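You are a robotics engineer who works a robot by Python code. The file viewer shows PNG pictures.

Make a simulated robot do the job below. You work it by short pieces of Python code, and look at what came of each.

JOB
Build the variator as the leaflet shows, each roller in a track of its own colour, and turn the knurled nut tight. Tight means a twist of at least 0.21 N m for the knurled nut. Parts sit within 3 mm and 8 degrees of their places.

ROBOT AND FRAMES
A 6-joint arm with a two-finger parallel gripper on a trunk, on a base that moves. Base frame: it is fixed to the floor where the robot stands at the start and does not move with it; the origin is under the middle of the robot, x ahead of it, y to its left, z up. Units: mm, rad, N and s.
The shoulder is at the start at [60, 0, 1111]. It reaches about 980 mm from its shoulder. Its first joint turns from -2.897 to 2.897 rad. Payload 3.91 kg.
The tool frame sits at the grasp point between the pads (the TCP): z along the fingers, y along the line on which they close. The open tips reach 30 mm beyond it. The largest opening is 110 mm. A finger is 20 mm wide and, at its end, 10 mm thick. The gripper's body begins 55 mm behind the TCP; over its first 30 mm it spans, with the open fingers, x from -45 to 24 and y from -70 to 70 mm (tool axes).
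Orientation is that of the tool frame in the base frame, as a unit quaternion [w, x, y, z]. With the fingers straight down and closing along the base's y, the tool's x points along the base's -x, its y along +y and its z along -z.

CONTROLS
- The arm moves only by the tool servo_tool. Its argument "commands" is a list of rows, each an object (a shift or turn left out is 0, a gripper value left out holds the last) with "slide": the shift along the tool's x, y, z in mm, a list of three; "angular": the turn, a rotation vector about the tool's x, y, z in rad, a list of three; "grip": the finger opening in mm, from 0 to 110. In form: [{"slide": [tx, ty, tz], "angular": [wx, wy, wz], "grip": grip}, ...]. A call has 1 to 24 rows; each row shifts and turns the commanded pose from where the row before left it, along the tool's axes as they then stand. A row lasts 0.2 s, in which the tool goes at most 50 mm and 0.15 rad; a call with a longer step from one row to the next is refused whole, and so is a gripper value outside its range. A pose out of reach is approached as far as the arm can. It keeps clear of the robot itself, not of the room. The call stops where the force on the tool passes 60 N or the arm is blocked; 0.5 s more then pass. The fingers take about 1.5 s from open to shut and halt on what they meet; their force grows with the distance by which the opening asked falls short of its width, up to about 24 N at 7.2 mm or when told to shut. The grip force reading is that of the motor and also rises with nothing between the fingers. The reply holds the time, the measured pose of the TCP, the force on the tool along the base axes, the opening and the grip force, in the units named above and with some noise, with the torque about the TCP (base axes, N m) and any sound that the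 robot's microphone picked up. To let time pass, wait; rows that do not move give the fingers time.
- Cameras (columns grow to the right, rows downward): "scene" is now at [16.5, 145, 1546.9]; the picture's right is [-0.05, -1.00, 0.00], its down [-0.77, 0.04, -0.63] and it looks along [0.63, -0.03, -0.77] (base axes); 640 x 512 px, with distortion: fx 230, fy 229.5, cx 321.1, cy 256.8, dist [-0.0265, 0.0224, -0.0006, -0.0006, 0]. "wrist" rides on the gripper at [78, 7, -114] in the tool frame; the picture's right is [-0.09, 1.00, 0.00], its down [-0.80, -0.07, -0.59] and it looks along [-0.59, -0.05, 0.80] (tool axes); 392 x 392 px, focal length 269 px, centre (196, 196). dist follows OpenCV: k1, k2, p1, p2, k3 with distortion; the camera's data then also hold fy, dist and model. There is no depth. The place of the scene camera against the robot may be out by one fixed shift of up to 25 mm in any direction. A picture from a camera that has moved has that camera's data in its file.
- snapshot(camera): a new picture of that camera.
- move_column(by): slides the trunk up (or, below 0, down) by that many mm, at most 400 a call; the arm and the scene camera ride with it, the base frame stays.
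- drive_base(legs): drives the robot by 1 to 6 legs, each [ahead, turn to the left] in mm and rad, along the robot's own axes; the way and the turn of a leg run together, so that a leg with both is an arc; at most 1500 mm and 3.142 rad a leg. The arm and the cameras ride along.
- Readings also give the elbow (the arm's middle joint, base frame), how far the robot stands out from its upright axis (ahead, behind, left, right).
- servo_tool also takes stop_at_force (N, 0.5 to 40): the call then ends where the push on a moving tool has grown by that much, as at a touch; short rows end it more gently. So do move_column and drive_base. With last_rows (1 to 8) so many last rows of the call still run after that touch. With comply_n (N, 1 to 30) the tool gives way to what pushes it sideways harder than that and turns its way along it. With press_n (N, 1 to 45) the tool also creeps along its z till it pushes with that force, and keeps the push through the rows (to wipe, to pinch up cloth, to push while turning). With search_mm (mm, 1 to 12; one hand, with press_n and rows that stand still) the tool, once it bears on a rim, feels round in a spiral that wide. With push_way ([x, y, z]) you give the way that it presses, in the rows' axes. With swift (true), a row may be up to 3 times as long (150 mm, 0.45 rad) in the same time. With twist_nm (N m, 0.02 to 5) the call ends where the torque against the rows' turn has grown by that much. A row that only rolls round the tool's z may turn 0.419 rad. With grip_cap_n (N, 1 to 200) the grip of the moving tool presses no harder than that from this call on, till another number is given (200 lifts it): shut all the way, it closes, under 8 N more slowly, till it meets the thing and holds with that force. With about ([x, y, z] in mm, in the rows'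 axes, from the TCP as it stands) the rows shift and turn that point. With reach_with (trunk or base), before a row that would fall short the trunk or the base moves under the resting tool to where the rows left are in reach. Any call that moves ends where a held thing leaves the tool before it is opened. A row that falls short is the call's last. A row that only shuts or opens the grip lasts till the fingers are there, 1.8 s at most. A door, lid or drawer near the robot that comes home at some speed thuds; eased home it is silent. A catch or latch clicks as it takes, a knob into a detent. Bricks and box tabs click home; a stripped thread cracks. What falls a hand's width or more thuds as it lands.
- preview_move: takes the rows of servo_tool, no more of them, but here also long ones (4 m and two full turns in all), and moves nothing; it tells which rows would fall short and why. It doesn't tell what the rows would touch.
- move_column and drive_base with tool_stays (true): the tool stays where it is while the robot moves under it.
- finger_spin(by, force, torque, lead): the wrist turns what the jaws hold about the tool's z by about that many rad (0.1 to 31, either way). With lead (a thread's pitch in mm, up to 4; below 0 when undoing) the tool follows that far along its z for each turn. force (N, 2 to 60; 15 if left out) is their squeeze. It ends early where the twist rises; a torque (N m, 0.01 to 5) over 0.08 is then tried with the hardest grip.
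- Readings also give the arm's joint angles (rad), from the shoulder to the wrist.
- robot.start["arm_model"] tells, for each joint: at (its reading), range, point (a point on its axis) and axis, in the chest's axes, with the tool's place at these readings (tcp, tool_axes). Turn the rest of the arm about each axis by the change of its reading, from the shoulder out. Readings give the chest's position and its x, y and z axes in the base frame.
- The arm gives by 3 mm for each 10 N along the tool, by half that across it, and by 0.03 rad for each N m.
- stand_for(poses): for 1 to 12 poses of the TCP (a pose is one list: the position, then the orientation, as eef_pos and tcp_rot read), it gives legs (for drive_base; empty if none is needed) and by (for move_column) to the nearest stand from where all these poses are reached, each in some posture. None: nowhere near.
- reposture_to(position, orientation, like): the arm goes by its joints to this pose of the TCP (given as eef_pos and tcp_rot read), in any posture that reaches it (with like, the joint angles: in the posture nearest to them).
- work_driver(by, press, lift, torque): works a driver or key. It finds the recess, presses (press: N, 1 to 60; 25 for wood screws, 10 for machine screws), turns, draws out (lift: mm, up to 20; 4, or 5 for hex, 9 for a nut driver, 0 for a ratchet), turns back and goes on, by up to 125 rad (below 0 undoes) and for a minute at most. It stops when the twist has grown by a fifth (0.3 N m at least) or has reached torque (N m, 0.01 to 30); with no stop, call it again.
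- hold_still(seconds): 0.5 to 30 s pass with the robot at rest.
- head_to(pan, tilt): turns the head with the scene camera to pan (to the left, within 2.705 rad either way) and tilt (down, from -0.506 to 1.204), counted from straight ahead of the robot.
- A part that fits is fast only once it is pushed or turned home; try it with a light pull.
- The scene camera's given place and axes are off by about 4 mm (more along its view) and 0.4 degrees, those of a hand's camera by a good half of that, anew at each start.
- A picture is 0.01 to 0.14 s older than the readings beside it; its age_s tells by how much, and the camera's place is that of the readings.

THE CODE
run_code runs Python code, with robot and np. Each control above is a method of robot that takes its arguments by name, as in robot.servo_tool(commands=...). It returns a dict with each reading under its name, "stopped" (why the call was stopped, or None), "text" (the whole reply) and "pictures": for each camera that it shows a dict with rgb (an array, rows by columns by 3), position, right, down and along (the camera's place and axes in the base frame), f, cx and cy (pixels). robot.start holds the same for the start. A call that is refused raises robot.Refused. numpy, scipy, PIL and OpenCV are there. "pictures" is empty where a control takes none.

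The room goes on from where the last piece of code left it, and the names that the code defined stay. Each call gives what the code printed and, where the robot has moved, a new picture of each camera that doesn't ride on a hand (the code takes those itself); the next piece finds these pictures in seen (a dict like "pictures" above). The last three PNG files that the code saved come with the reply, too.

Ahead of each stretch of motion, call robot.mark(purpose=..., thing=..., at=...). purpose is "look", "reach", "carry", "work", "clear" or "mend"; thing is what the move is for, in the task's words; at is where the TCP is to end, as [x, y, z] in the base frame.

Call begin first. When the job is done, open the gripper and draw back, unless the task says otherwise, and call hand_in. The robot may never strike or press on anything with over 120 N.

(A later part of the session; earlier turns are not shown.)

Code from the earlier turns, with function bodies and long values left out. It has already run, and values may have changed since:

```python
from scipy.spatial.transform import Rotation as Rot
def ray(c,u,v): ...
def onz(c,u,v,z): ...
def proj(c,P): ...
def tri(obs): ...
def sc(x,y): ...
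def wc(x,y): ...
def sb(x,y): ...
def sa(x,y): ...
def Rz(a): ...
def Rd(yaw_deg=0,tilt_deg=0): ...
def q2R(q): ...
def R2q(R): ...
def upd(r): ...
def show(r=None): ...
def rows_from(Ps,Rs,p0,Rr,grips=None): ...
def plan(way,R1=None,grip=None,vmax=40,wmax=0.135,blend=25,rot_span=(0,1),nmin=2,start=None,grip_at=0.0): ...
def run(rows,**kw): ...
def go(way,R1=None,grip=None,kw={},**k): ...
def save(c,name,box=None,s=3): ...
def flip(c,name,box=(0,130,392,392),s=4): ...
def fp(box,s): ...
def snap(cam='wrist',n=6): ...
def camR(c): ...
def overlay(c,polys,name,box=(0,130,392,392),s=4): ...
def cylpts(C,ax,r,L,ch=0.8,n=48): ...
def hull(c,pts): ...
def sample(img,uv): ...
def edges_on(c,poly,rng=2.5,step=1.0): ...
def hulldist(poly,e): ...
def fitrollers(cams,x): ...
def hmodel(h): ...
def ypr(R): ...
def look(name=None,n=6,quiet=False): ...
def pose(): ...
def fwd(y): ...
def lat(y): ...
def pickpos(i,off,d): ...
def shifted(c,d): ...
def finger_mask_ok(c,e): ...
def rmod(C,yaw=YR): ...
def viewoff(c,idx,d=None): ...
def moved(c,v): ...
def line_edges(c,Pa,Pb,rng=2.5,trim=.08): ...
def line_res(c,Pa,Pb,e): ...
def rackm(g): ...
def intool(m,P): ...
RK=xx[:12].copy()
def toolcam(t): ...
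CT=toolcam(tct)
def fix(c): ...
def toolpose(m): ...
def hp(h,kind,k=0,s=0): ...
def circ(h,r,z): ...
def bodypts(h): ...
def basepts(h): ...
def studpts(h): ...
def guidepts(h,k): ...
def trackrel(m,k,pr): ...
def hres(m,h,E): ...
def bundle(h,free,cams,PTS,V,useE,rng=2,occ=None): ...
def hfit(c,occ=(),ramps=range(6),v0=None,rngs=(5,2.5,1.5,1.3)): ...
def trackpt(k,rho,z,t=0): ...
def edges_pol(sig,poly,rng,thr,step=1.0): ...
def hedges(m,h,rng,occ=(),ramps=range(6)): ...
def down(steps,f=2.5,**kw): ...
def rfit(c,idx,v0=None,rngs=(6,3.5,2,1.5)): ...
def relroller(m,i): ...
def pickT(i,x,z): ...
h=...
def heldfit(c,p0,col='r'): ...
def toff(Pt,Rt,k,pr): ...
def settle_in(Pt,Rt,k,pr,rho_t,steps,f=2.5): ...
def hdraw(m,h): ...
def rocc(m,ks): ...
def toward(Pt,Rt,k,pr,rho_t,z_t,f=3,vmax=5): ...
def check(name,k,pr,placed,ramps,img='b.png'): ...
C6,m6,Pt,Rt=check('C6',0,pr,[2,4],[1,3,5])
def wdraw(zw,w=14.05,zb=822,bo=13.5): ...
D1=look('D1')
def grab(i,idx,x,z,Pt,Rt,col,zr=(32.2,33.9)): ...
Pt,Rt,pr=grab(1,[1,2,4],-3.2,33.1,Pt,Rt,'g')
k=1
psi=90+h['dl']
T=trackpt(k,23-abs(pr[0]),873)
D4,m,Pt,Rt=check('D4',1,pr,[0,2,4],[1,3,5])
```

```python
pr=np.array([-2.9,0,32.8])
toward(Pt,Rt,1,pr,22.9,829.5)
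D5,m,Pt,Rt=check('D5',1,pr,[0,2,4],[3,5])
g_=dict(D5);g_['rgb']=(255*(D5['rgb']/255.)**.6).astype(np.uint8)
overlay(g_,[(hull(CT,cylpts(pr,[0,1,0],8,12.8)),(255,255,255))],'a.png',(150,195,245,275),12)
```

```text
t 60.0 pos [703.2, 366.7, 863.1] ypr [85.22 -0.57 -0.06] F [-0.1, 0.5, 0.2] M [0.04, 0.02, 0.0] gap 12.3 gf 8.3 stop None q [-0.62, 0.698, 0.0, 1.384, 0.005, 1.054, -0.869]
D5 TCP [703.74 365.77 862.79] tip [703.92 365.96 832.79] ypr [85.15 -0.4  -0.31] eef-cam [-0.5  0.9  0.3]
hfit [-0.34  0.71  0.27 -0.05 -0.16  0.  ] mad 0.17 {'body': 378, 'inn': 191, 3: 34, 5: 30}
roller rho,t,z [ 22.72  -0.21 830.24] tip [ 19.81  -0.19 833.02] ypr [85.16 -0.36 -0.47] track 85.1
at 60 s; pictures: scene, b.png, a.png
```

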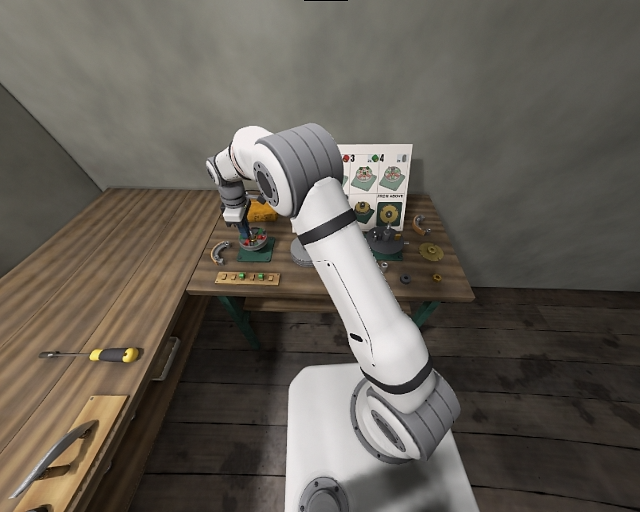

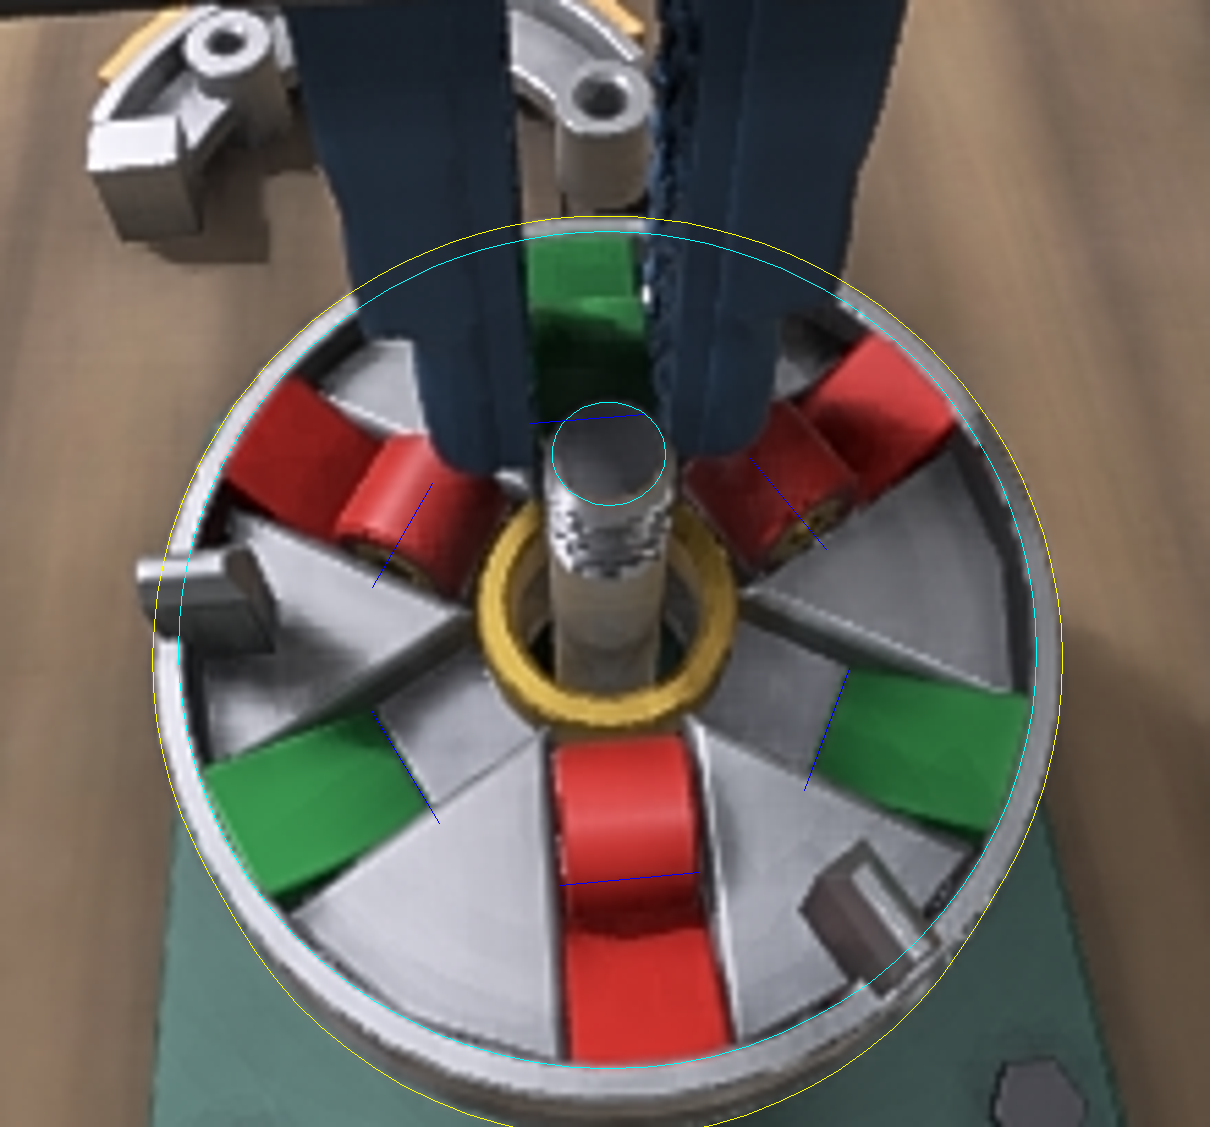

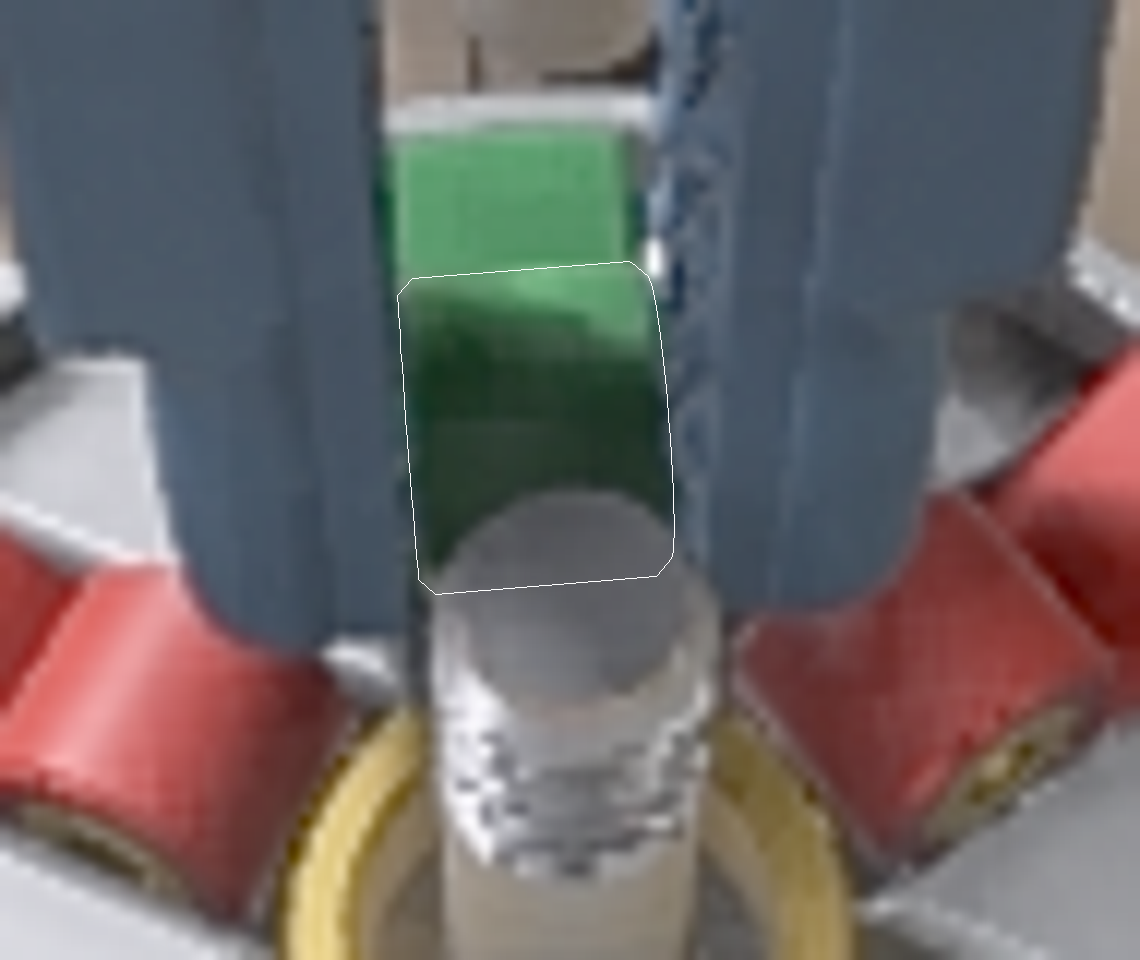

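```python
r=settle_in(Pt,Rt,1,pr,22.9,[1.2,1.2,1,.8],f=2)
D6,m,Pt,Rt=check('D6',1,pr,[0,2,4],[3,5],'a.png')
rho,t,z=toff(Pt,Rt,1,pr)
if abs(t)<0.5 and z<827.5:
    robot.mark(purpose='clear',thing='green roller',at=(Pt+[0,0,35]).tolist())
    run([{'grip':16.5}])
    D7,m,Pt,Rt=check('D7',1,pr,[0,2,4],[3,5])
```

```text
t 61.3 pos [702.3, 366.3, 858.4] ypr [85.22 -0.57 -0.06] F [0.6, -0.9, -0.5] M [-0.01, 0.03, -0.04] gap 12.3 gf 8.3 stop None q [-0.621, 0.702, 0.0, 1.389, 0.005, 1.044, -0.867]
D6 TCP [703.59 366.44 858.39] tip [703.73 366.68 828.39] ypr [85.16 -0.48 -0.23] eef-cam [-1.3 -0.1  0. ]
hfit [-0.8   0.45  0.26 -0.18 -0.22 -0.01] mad 0.19 {'body': 380, 'inn': 197, 3: 34, 5: 31}
roller rho,t,z [ 22.81   0.28 825.66] tip [ 19.9    0.3  828.45] ypr [85.15 -0.32 -0.46] track 85.1
t 61.9 pos [702.5, 366.4, 858.0] ypr [85.22 -0.57 -0.06] F [-0.1, -0.3, 0.4] M [-0.01, -0.01, -0.01] gap 16.4 gf 0.1 stop None q [-0.621, 0.703, 0.0, 1.389, 0.005, 1.044, -0.867]
D7 TCP [703.77 366.44 858.08] tip [703.91 366.68 828.08] ypr [85.15 -0.48 -0.22] eef-cam [-1.3 -0.  -0.1]
hfit [-0.79  0.58  0.16 -0.2  -0.23 -0.01] mad 0.18 {'body': 381, 'inn': 197, 3: 34, 5: 31}
roller rho,t,z [ 22.92   0.08 825.24] tip [ 20.     0.1  828.03] ypr [85.15 -0.3  -0.46] track 85.1
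at 62 s; pictures: scene, a.png, b.png
```

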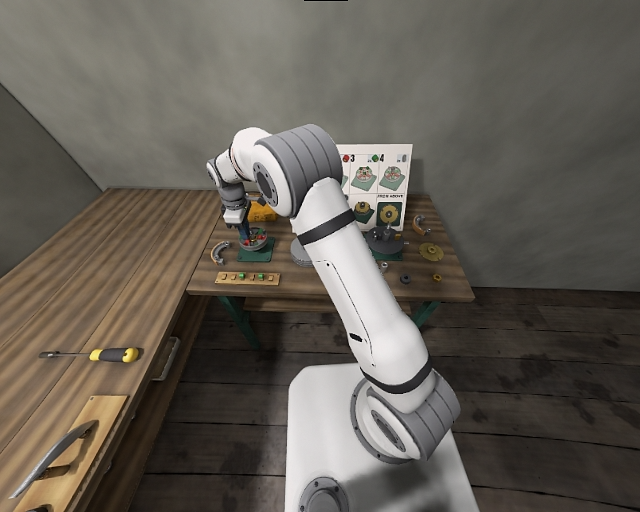

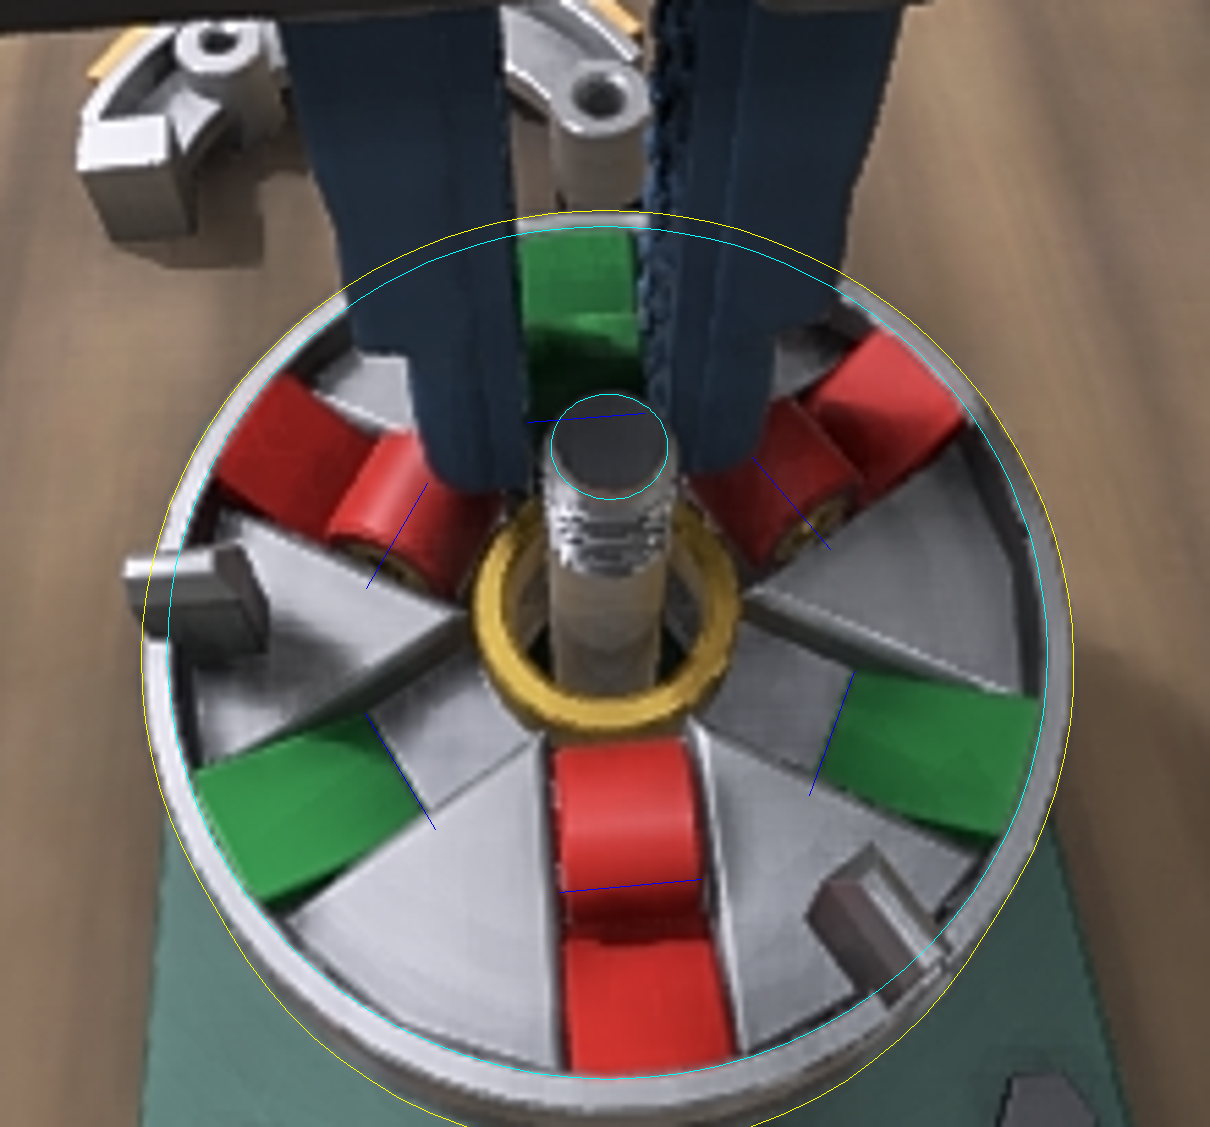

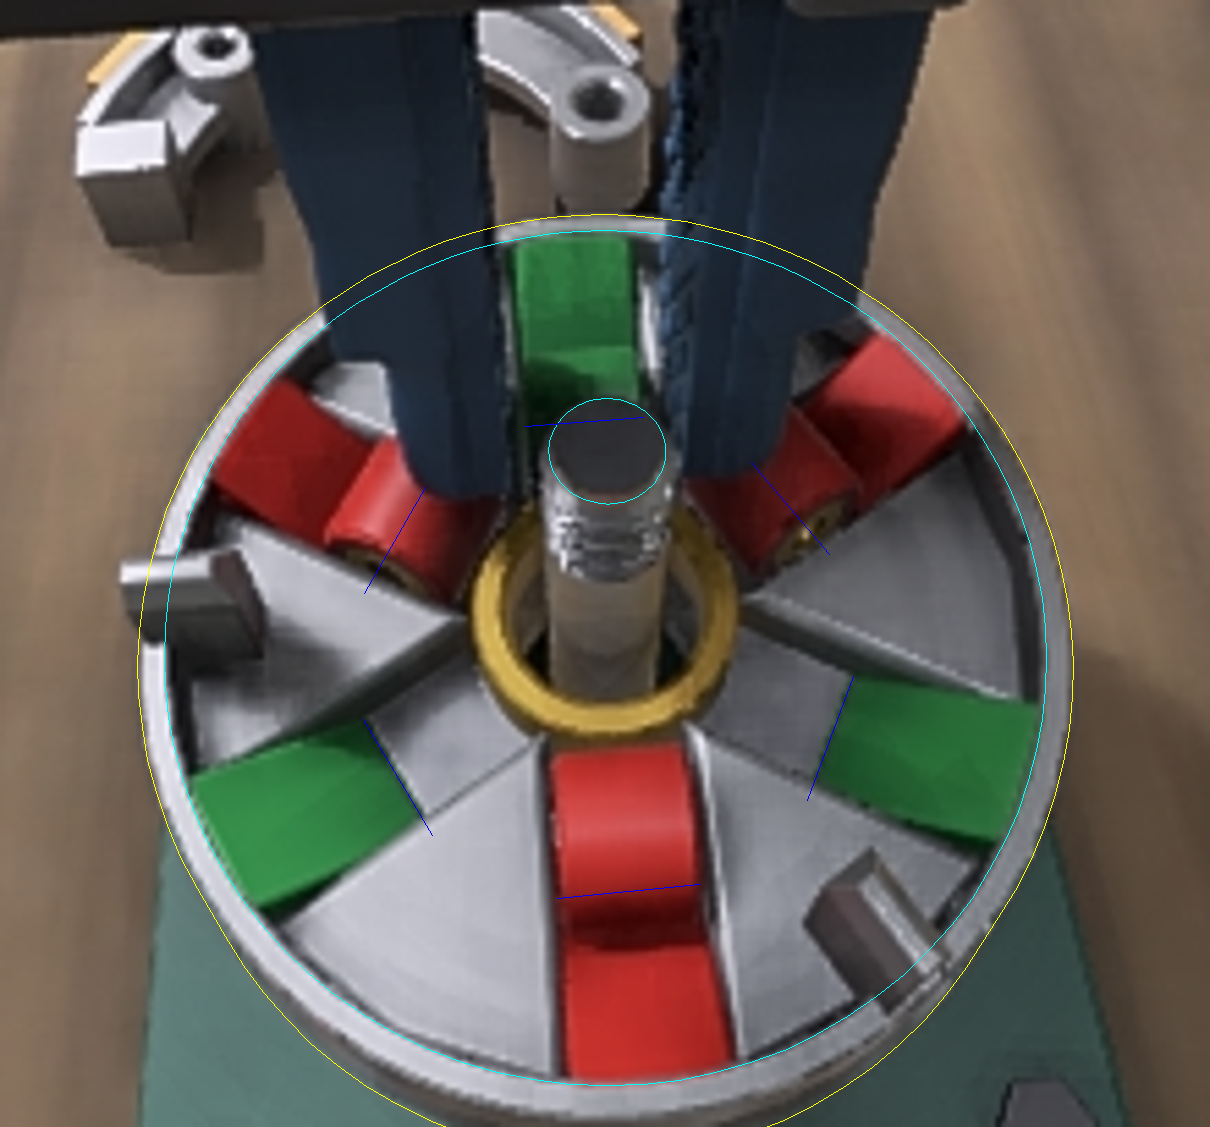

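```python
def half(Rt,psi): return Rot.from_matrix(np.array([Rt,Rd(psi)])).mean().as_matrix()
T=pickT(2,3.2,33+11)
robot.mark(purpose='reach',thing='green roller',at=(T-[0,0,11]).tolist())
go([Pt+[0,2,44],[650,378,900],T+[4,0,35],T],Rd(RK[3]),grip=21,grip_at=0.12,start=(Pt,half(Rt,85.1)),vmax=32,blend=22,rot_span=(0.22,0.92))
E1=look('E1');m=rfit(E1,[2,4]);Pt,Rt,p=relroller(m,2)
overlay(m,[hull(m,cylpts(q,lat(RK[3]),RK[5],12.5)) for q in rackm(RK)[0]],'a.png',(30,150,392,330),4)
assert abs(p[1])<5 and 40<p[2]<48
Pt,Rt,pr=grab(2,[2,4],3.2,33.0,Pt,Rt,'g')
k=3;psi=30+h['dl']
T=trackpt(k,23-abs(pr[0]),874)
robot.mark(purpose='carry',thing='green roller',at=(T-[0,0,15]).tolist())
go([Pt+[0,0,48],[630,355,894],T+[-3,0,18],T],Rd(psi),start=(Pt,half(Rt,RK[3])),vmax=28,blend=22,rot_span=(0.1,0.78))
E4,m,Pt,Rt=check('E4',3,pr,[0,1,2,4],[3,5]);print(heldfit(E4,pr,'g'))
```

```text
t 66.5 pos [577.5, 375.4, 828.7] ypr [-4.82  0.22 -0.12] F [0.6, -1.1, -0.1] M [0.02, 0.01, 0.0] gap 21.5 gf 0.0 stop None q [-0.77, 0.546, 0.0, 1.768, 0.005, 0.833, 0.853]
E1 TCP [577.96 373.75 828.  ] tip [577.71 373.69 798.  ] ypr [-4.95  0.46 -0.16] eef-cam [-0.5  1.6  0.7]
rfit [ 0.18  2.12  0.53 -0.09  0.   -0.01] mad 0.15
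roller 2 in tool [ 3.62 -1.25 45.22] ypr [-4.96  0.46 -0.25]
t 67.6 pos [575.5, 374.6, 816.9] ypr [-4.82  0.22 -0.12] F [-0.6, 1.3, -0.5] M [0.0, 0.01, 0.0] gap 21.5 gf 0.0 stop None q [-0.77, 0.562, 0.0, 1.78, 0.005, 0.803, 0.852]
pre TCP [576.5  372.8  815.66] tip [576.23 372.7  785.66] ypr [-4.88  0.49 -0.24] eef-cam [-1.   1.8  1.2]
rfit [ 0.91  2.01  0.18 -0.03  0.02 -0.05] mad 0.15
roller 2 in tool [ 3.01 -0.24 32.49] ypr [-4.93  0.51 -0.27]
t 69.0 pos [575.2, 374.8, 817.4] ypr [-4.82  0.22 -0.12] F [-1.8, -0.4, 0.3] M [-0.03, -0.03, -0.02] gap 12.4 gf 8.3 stop None q [-0.77, 0.562, 0.0, 1.78, 0.003, 0.805, 0.853]
held TCP [576.15 372.92 816.2 ] tip [575.89 372.8  786.2 ] ypr [-4.87  0.47 -0.28] eef-cam [-0.9  1.9  1.2]
held [ 3.33 -0.11 32.49]
t 71.1 pos [681.0, 337.3, 874.8] ypr [24.82 -0.16  0.2 ] F [0.6, -0.3, -0.1] M [0.0, 0.0, -0.03] gap 12.4 gf 8.6 stop None q [-0.6, 0.604, 0.0, 1.515, 0.003, 1.019, 0.164]
E4 TCP [682.42 336.49 875.94] tip [682.43 336.51 845.94] ypr [24.9  -0.03  0.04] eef-cam [-1.4  0.8 -1.1]
hfit [ 0.96  0.12 -1.22 -0.04 -0.01 -0.01] mad 0.21 {'body': 295, 'inn': 142, 3: 33, 5: 0}
roller rho,t,z [ 24.46   1.39 842.21] tip [ 21.29   1.4  844.71] ypr [24.89 -0.02  0.  ] track 205.1
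[ 3.42  0.1  32.49]
at 71 s; pictures: scene, a.png, b.png
```

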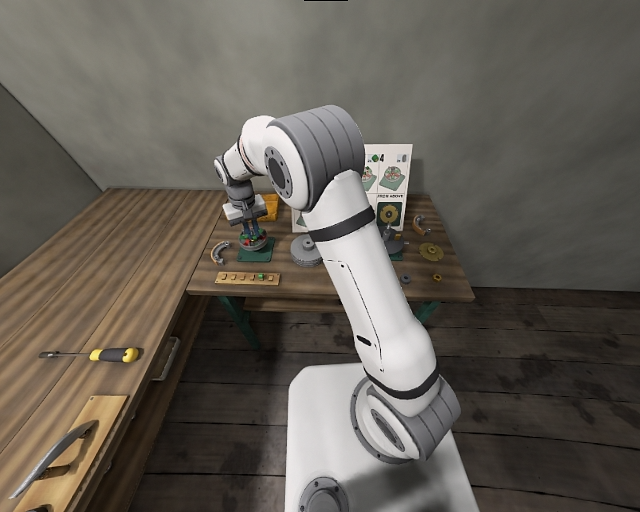

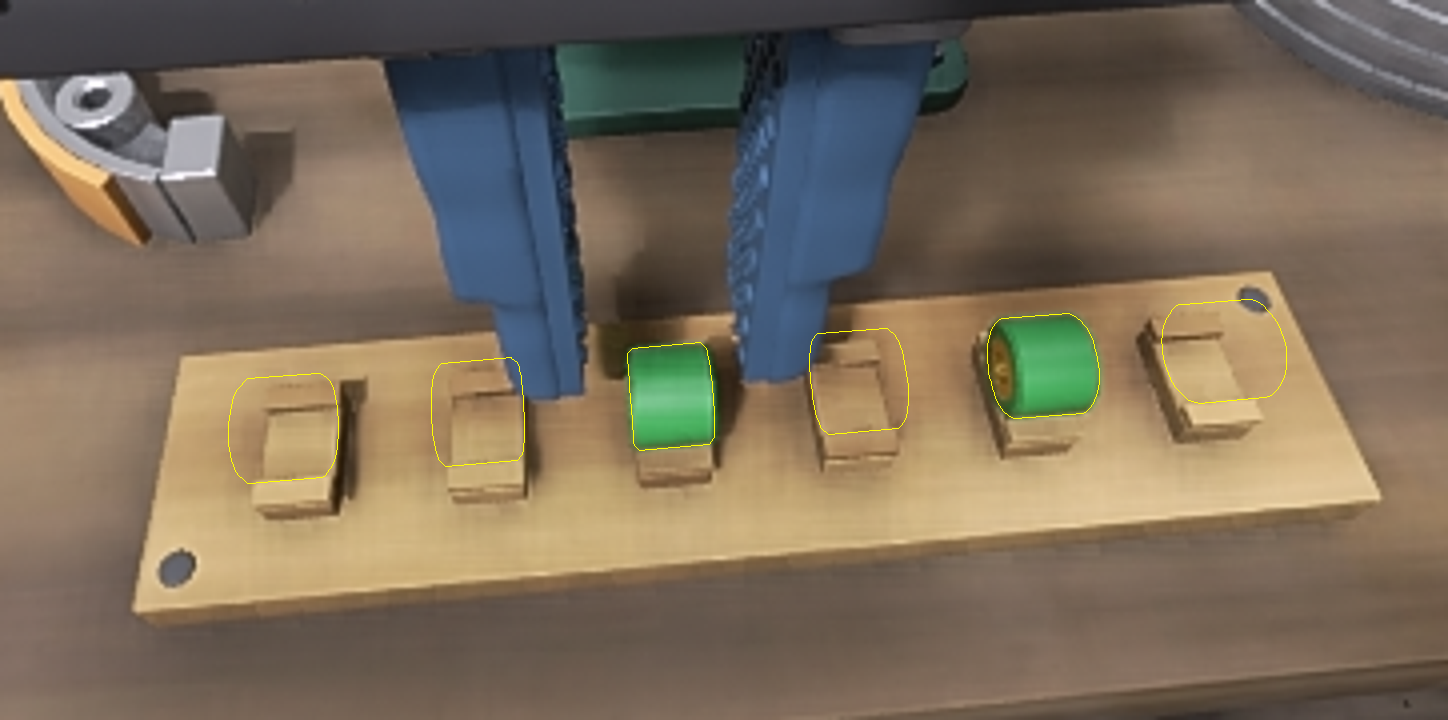

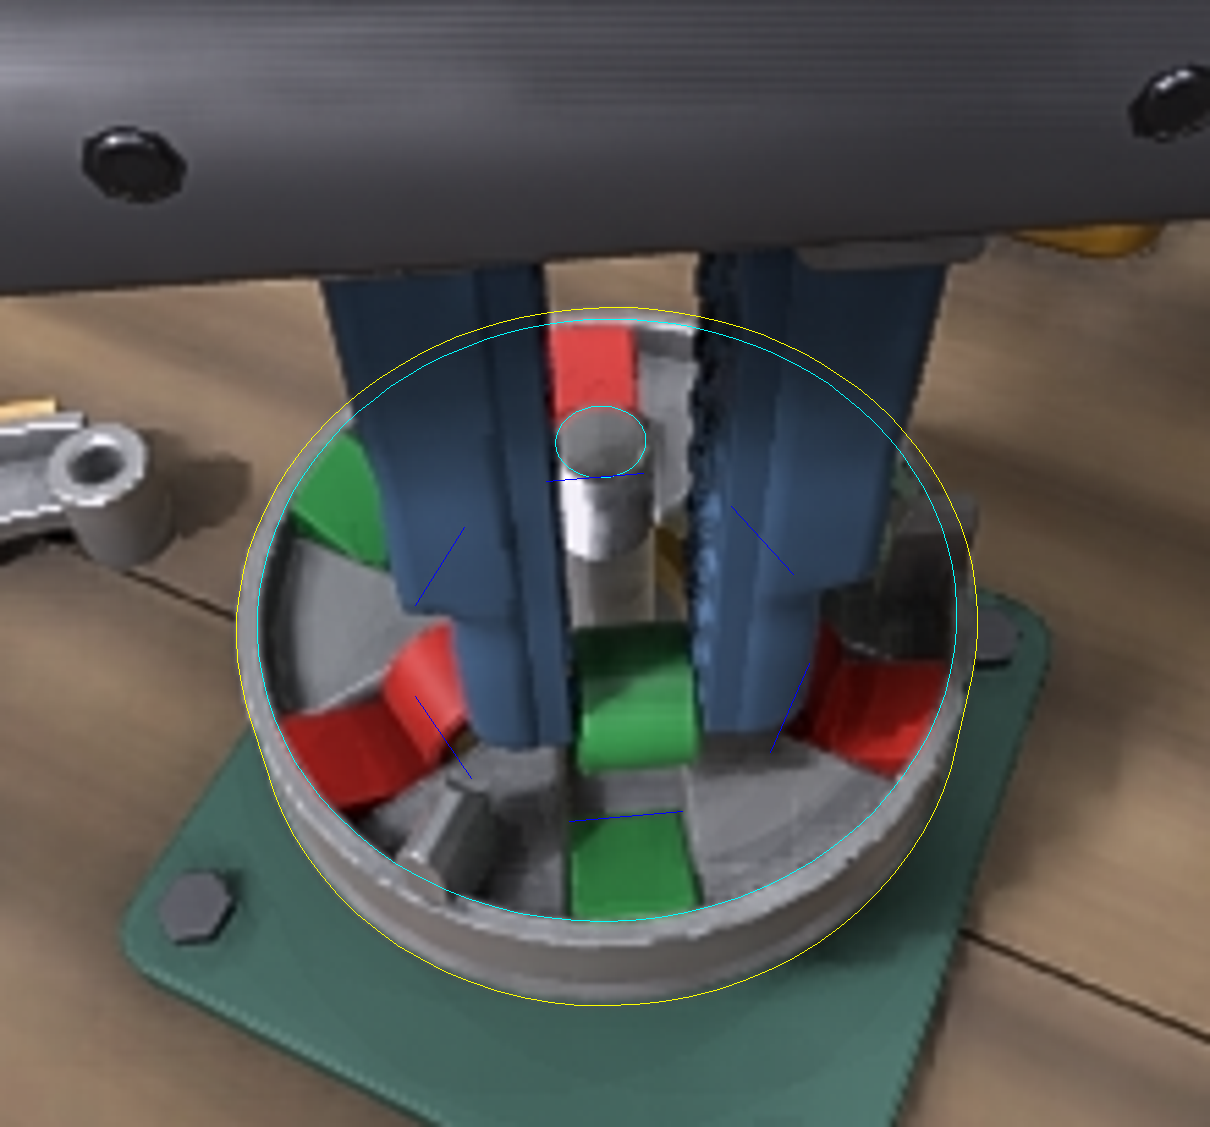

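```python
def place_green(tag,k,pr,placed,ramps,Pt,Rt):
    toward(Pt,Rt,k,pr,22.9,829.6)
    c,m,Pt,Rt=check(tag+'5',k,pr,placed,ramps,'a.png')
    dz=(Pt+Rt@[0,0,30])[2]-829.0
    settle_in(Pt,Rt,k,pr,22.9,[dz*.2,dz*.3,dz*.3,dz*.2],f=2)
    c,m,Pt,Rt=check(tag+'6',k,pr,placed,ramps,'a.png')
    rho,t,z=toff(Pt,Rt,k,pr)
    if abs(t)<0.5 and z<827.5 and 21.8<rho<24.2:
        robot.mark(purpose='clear',thing='green roller',at=(Pt+[0,0,35]).tolist())
        run([{'grip':16.5}])
        c,m,Pt,Rt=check(tag+'7',k,pr,placed,ramps)
    return Pt,Rt
pr=np.array([3.1,0,32.8])
Pt,Rt=place_green('E',3,pr,[0,1,2,4],[3],Pt,Rt)
```

```text
t 72.3 pos [681.8, 336.8, 862.7] ypr [24.82 -0.16  0.2 ] F [0.8, -0.4, -0.4] M [-0.01, 0.01, 0.02] gap 12.4 gf 8.9 stop None q [-0.602, 0.621, 0.0, 1.522, 0.003, 0.995, 0.166]
E5 TCP [683.02 337.17 862.63] tip [683.03 337.19 832.63] ypr [24.88 -0.03  0.04] eef-cam [-1.2 -0.4  0.1]
hfit [ 0.96  0.95  0.   -0.03 -0.08 -0.  ] mad 0.18 {'body': 287, 'inn': 150, 3: 35}
roller rho,t,z [ 23.02   0.34 829.92] tip [ 19.92   0.36 832.73] ypr [24.88 -0.09 -0.02] track 205.1
t 73.5 pos [683.2, 338.5, 860.2] ypr [24.82 -0.16  0.2 ] F [-0.3, -0.4, -0.1] M [-0.04, 0.01, 0.01] gap 12.4 gf 8.9 stop None q [-0.6, 0.63, 0.0, 1.52, 0.003, 0.99, 0.164]
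E6 TCP [684.59 337.81 859.5 ] tip [684.54 337.83 829.5 ] ypr [24.93  0.07  0.07] eef-cam [-1.4  0.7  0.7]
hfit [ 1.07  0.4  -0.84  0.01 -0.07 -0.  ] mad 0.19 {'body': 288, 'inn': 154, 3: 36}
roller rho,t,z [ 21.49   0.83 825.96] tip [ 18.39   0.84 828.76] ypr [24.93 -0.    0.06] track 205.1
at 73 s; pictures: scene, a.png
```

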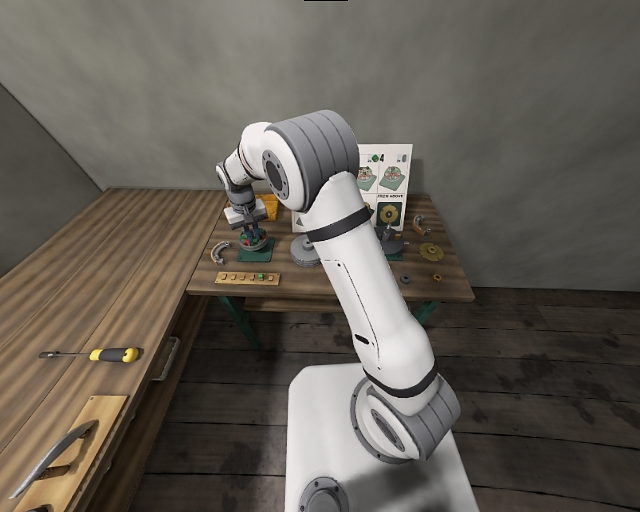

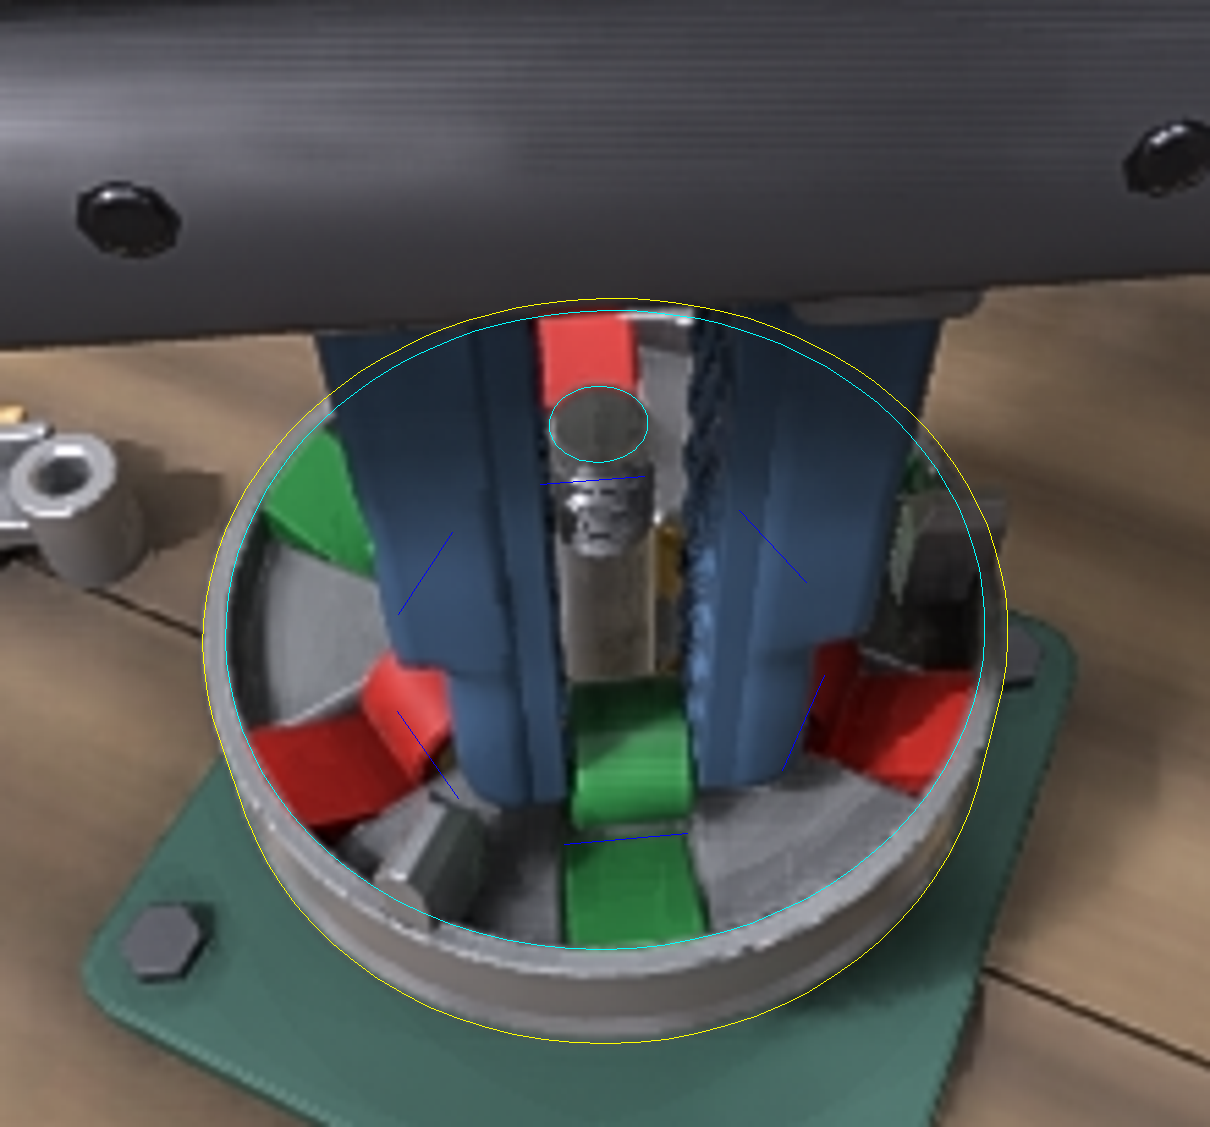

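```python
def nudge_release(tag,k,pr,placed,ramps,Pt,Rt):
    robot.mark(purpose='carry',thing='green roller',at=Pt.tolist())
    settle_in(Pt,Rt,k,pr,22.9,[0.0],f=3)
    c,m,Pt,Rt=check(tag+'8',k,pr,placed,ramps,'a.png')
    rho,t,z=toff(Pt,Rt,k,pr)
    if abs(t)<0.55 and z<827.8 and 21.8<rho<24.4:
        robot.mark(purpose='clear',thing='green roller',at=(Pt+[0,0,35]).tolist())
        run([{'grip':16.5}])
        c,m,Pt,Rt=check(tag+'9',k,pr,placed,ramps)
    return Pt,Rt
Pt,Rt=nudge_release('E',3,pr,[0,1,2,4],[3],Pt,Rt)
```

```text
t 74.0 pos [681.4, 338.0, 858.9] ypr [24.82 -0.16  0.2 ] F [0.3, 0.1, 0.0] M [-0.01, -0.01, -0.03] gap 12.4 gf 8.7 stop None q [-0.604, 0.627, 0.0, 1.527, 0.003, 0.986, 0.166]
E8 TCP [682.22 337.86 858.12] tip [682.3  337.88 828.12] ypr [24.88 -0.16 -0.03] eef-cam [-0.8  0.1  0.8]
hfit [ 1.32  0.57  0.25 -0.02 -0.02  0.01] mad 0.21 {'body': 282, 'inn': 152, 3: 0}
roller rho,t,z [ 23.36  -0.19 825.58] tip [ 20.26  -0.18 828.39] ypr [24.89 -0.17 -0.06] track 205.1
t 74.6 pos [681.7, 338.0, 858.6] ypr [24.82 -0.16  0.2 ] F [-0.3, -0.8, 0.0] M [0.01, 0.0, 0.0] gap 16.5 gf 0.0 stop None q [-0.604, 0.627, 0.0, 1.525, 0.003, 0.986, 0.166]
E9 TCP [682.52 337.83 857.82] tip [682.61 337.84 827.82] ypr [24.88 -0.16 -0.04] eef-cam [-0.8  0.2  0.8]
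hfit [ 1.28  0.56  0.22  0.02 -0.    0.  ] mad 0.21 {'body': 273, 'inn': 153, 3: 0}
roller rho,t,z [ 23.12  -0.16 825.25] tip [ 20.03  -0.15 828.06] ypr [24.89 -0.17 -0.02] track 205.1
at 75 s; pictures: scene, a.png, b.png
```

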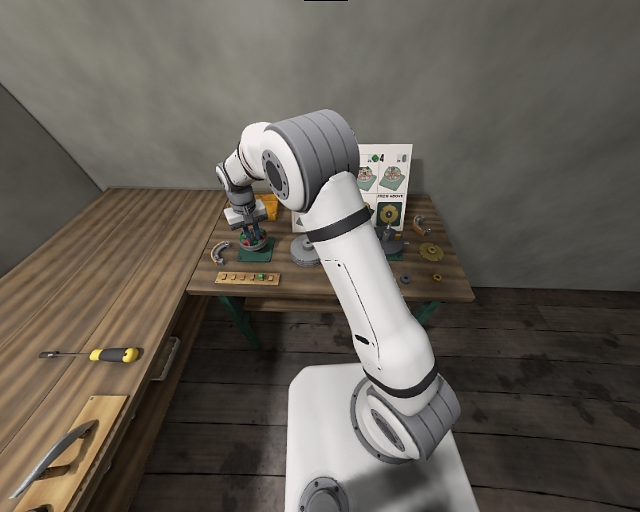

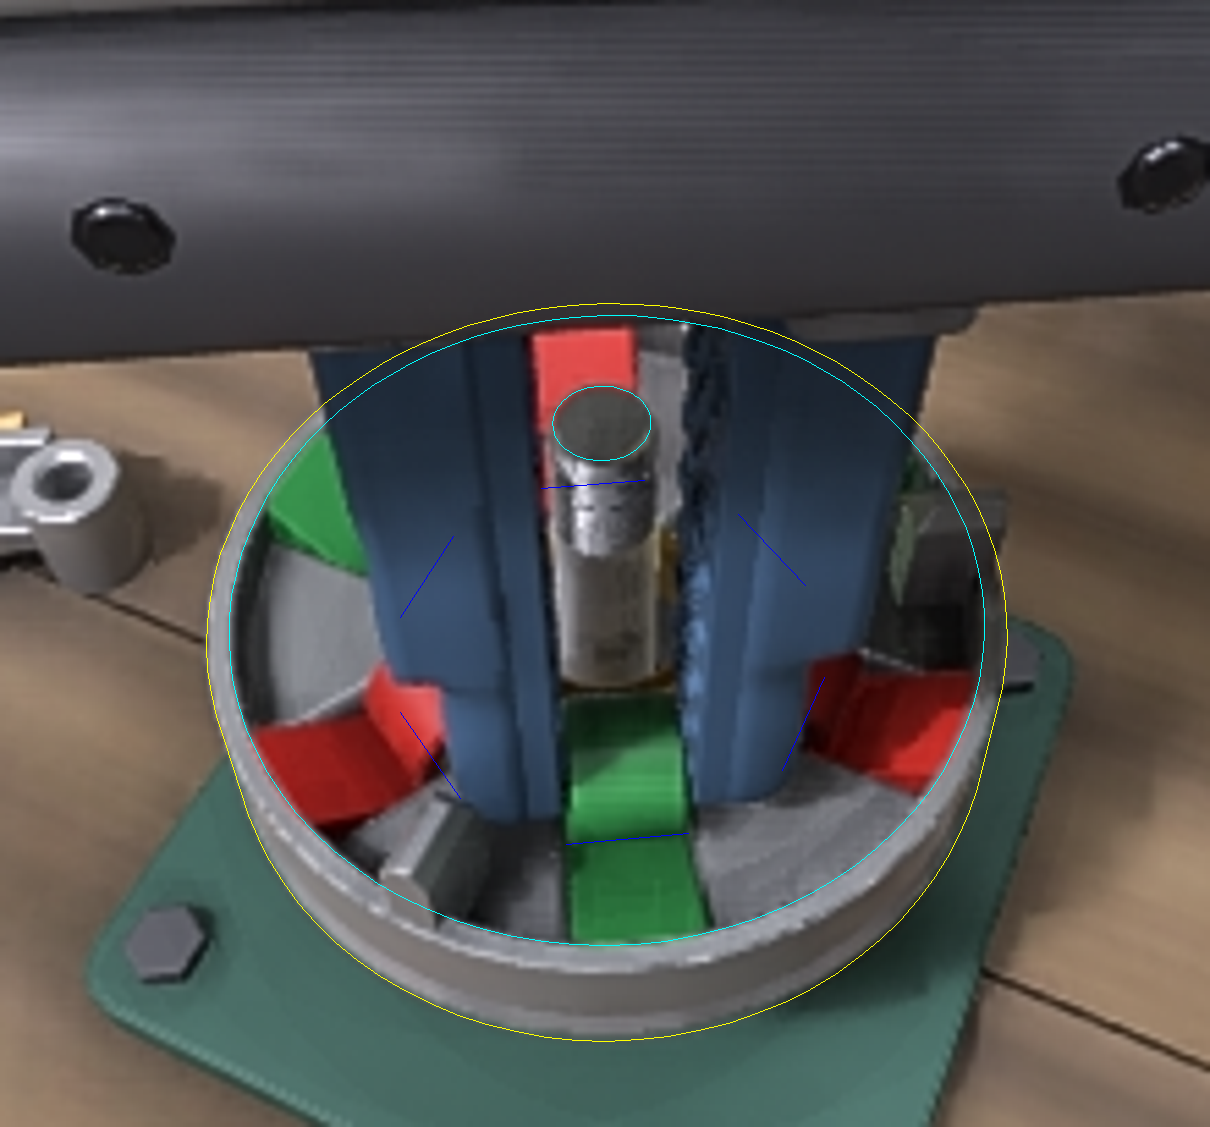

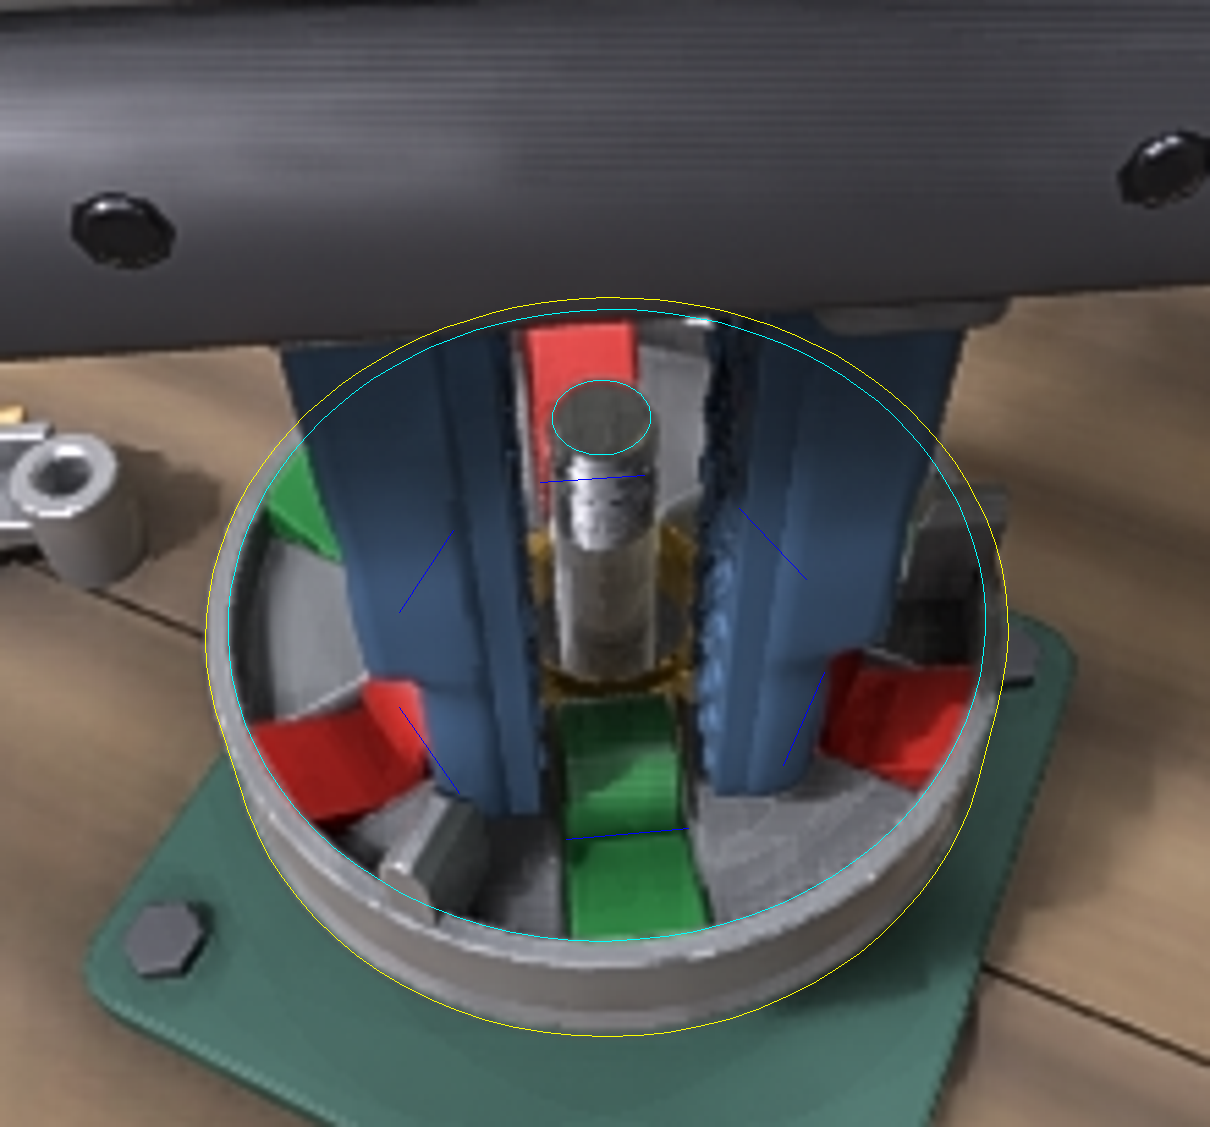

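```python
T=pickT(4,-3.2,33+11)
robot.mark(purpose='reach',thing='green roller',at=(T-[0,0,11]).tolist())
go([Pt+[0,0,36],[625,325,888],T+[3,0,32],T],Rd(RK[3]),grip=21,grip_at=0.15,start=(Pt,half(Rt,25.1)),vmax=30,blend=20,rot_span=(0.22,0.92))
F1=look('F1');m=rfit(F1,[4]);Pt,Rt,p=relroller(m,4)
overlay(m,[hull(m,cylpts(q,lat(RK[3]),RK[5],12.5)) for q in rackm(RK)[0]]+[np.array(rackm(RK)[1]*2)],'a.png',(0,150,362,330),4)
assert abs(p[1])<5 and 40<p[2]<48
Pt,Rt,pr=grab(4,[4],-3.2,33.0,Pt,Rt,'g')
k=5;psi=-30+h['dl']
T=trackpt(k,23-abs(pr[0]),874)
robot.mark(purpose='carry',thing='green roller',at=(T-[0,0,15]).tolist())
go([Pt+[0,0,50],[645,318,902],T+[1,-2,28],T],Rd(psi),start=(Pt,half(Rt,RK[3])),vmax=28,blend=22,rot_span=(0.1,0.75))
F4,m,Pt,Rt=check('F4',5,pr,[0,1,2,3,4],[5]);print(heldfit(F4,pr,'g'))
```

```text
t 76.6 pos [563.1, 316.6, 827.6] ypr [-4.81 -0.11  0.12] F [0.0, -0.6, -0.1] M [0.0, -0.03, -0.01] gap 21.4 gf 0.1 stop None q [-0.703, 0.449, 0.0, 1.944, 0.002, 0.745, 0.789]
F1 TCP [564.13 315.74 827.24] tip [564.16 315.81 797.24] ypr [-4.88 -0.04  0.13] eef-cam [-1.   0.9  0.4]
rfit [ 0.55  1.26  0.03  0.02 -0.03  0.  ] mad 0.16
roller 4 in tool [-4.21 -2.19 43.96] ypr [-4.88 -0.07  0.15]
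t 77.6 pos [563.5, 313.2, 817.6] ypr [-4.81  0.    0.11] F [0.6, -0.3, -0.2] M [0.0, 0.02, 0.0] gap 21.4 gf 0.1 stop None q [-0.698, 0.463, 0.0, 1.957, 0.002, 0.717, 0.782]
pre TCP [565.68 312.83 816.63] tip [565.74 312.91 786.63] ypr [-4.85 -0.11  0.16] eef-cam [-2.2  0.4  1. ]
rfit [-0.36  1.25 -0.02 -0.12  0.1   0.02] mad 0.16
roller 4 in tool [-3.59  0.99 33.16] ypr [-4.82 -0.03  0.04]
t 78.8 pos [563.5, 313.8, 817.3] ypr [-4.81  0.    0.11] F [-0.5, -0.8, 1.6] M [0.02, -0.04, 0.0] gap 12.4 gf 8.4 stop None q [-0.698, 0.463, 0.0, 1.955, 0.002, 0.719, 0.782]
held TCP [565.26 312.65 816.97] tip [565.3  312.7  786.97] ypr [-4.83 -0.06  0.1 ] eef-cam [-1.8  1.2  0.3]
held [-3.14 -0.18 33.16]
t 81.2 pos [716.5, 332.8, 874.2] ypr [-35.02   0.4    0.12] F [-0.5, 0.8, 0.3] M [-0.03, -0.03, -0.01] gap 12.3 gf 8.5 stop None q [-0.564, 0.674, 0.0, 1.396, 0.007, 1.073, 1.171]
F4 TCP [716.77 332.54 873.31] tip [716.58 332.67 843.31] ypr [-35.     0.44   0.01] eef-cam [-0.3  0.3  0.9]
hfit [ 1.42  0.11  0.64 -0.06  0.06 -0.01] mad 0.15 {'body': 390, 'inn': 179, 5: 14}
roller rho,t,z [ 24.4   -2.63 840.75] tip [ 21.06  -2.62 843.93] ypr [-35.01   0.45  -0.07] track 325.1
[-4.05 -0.17 33.16]
at 81 s; pictures: scene, a.png, b.png
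```

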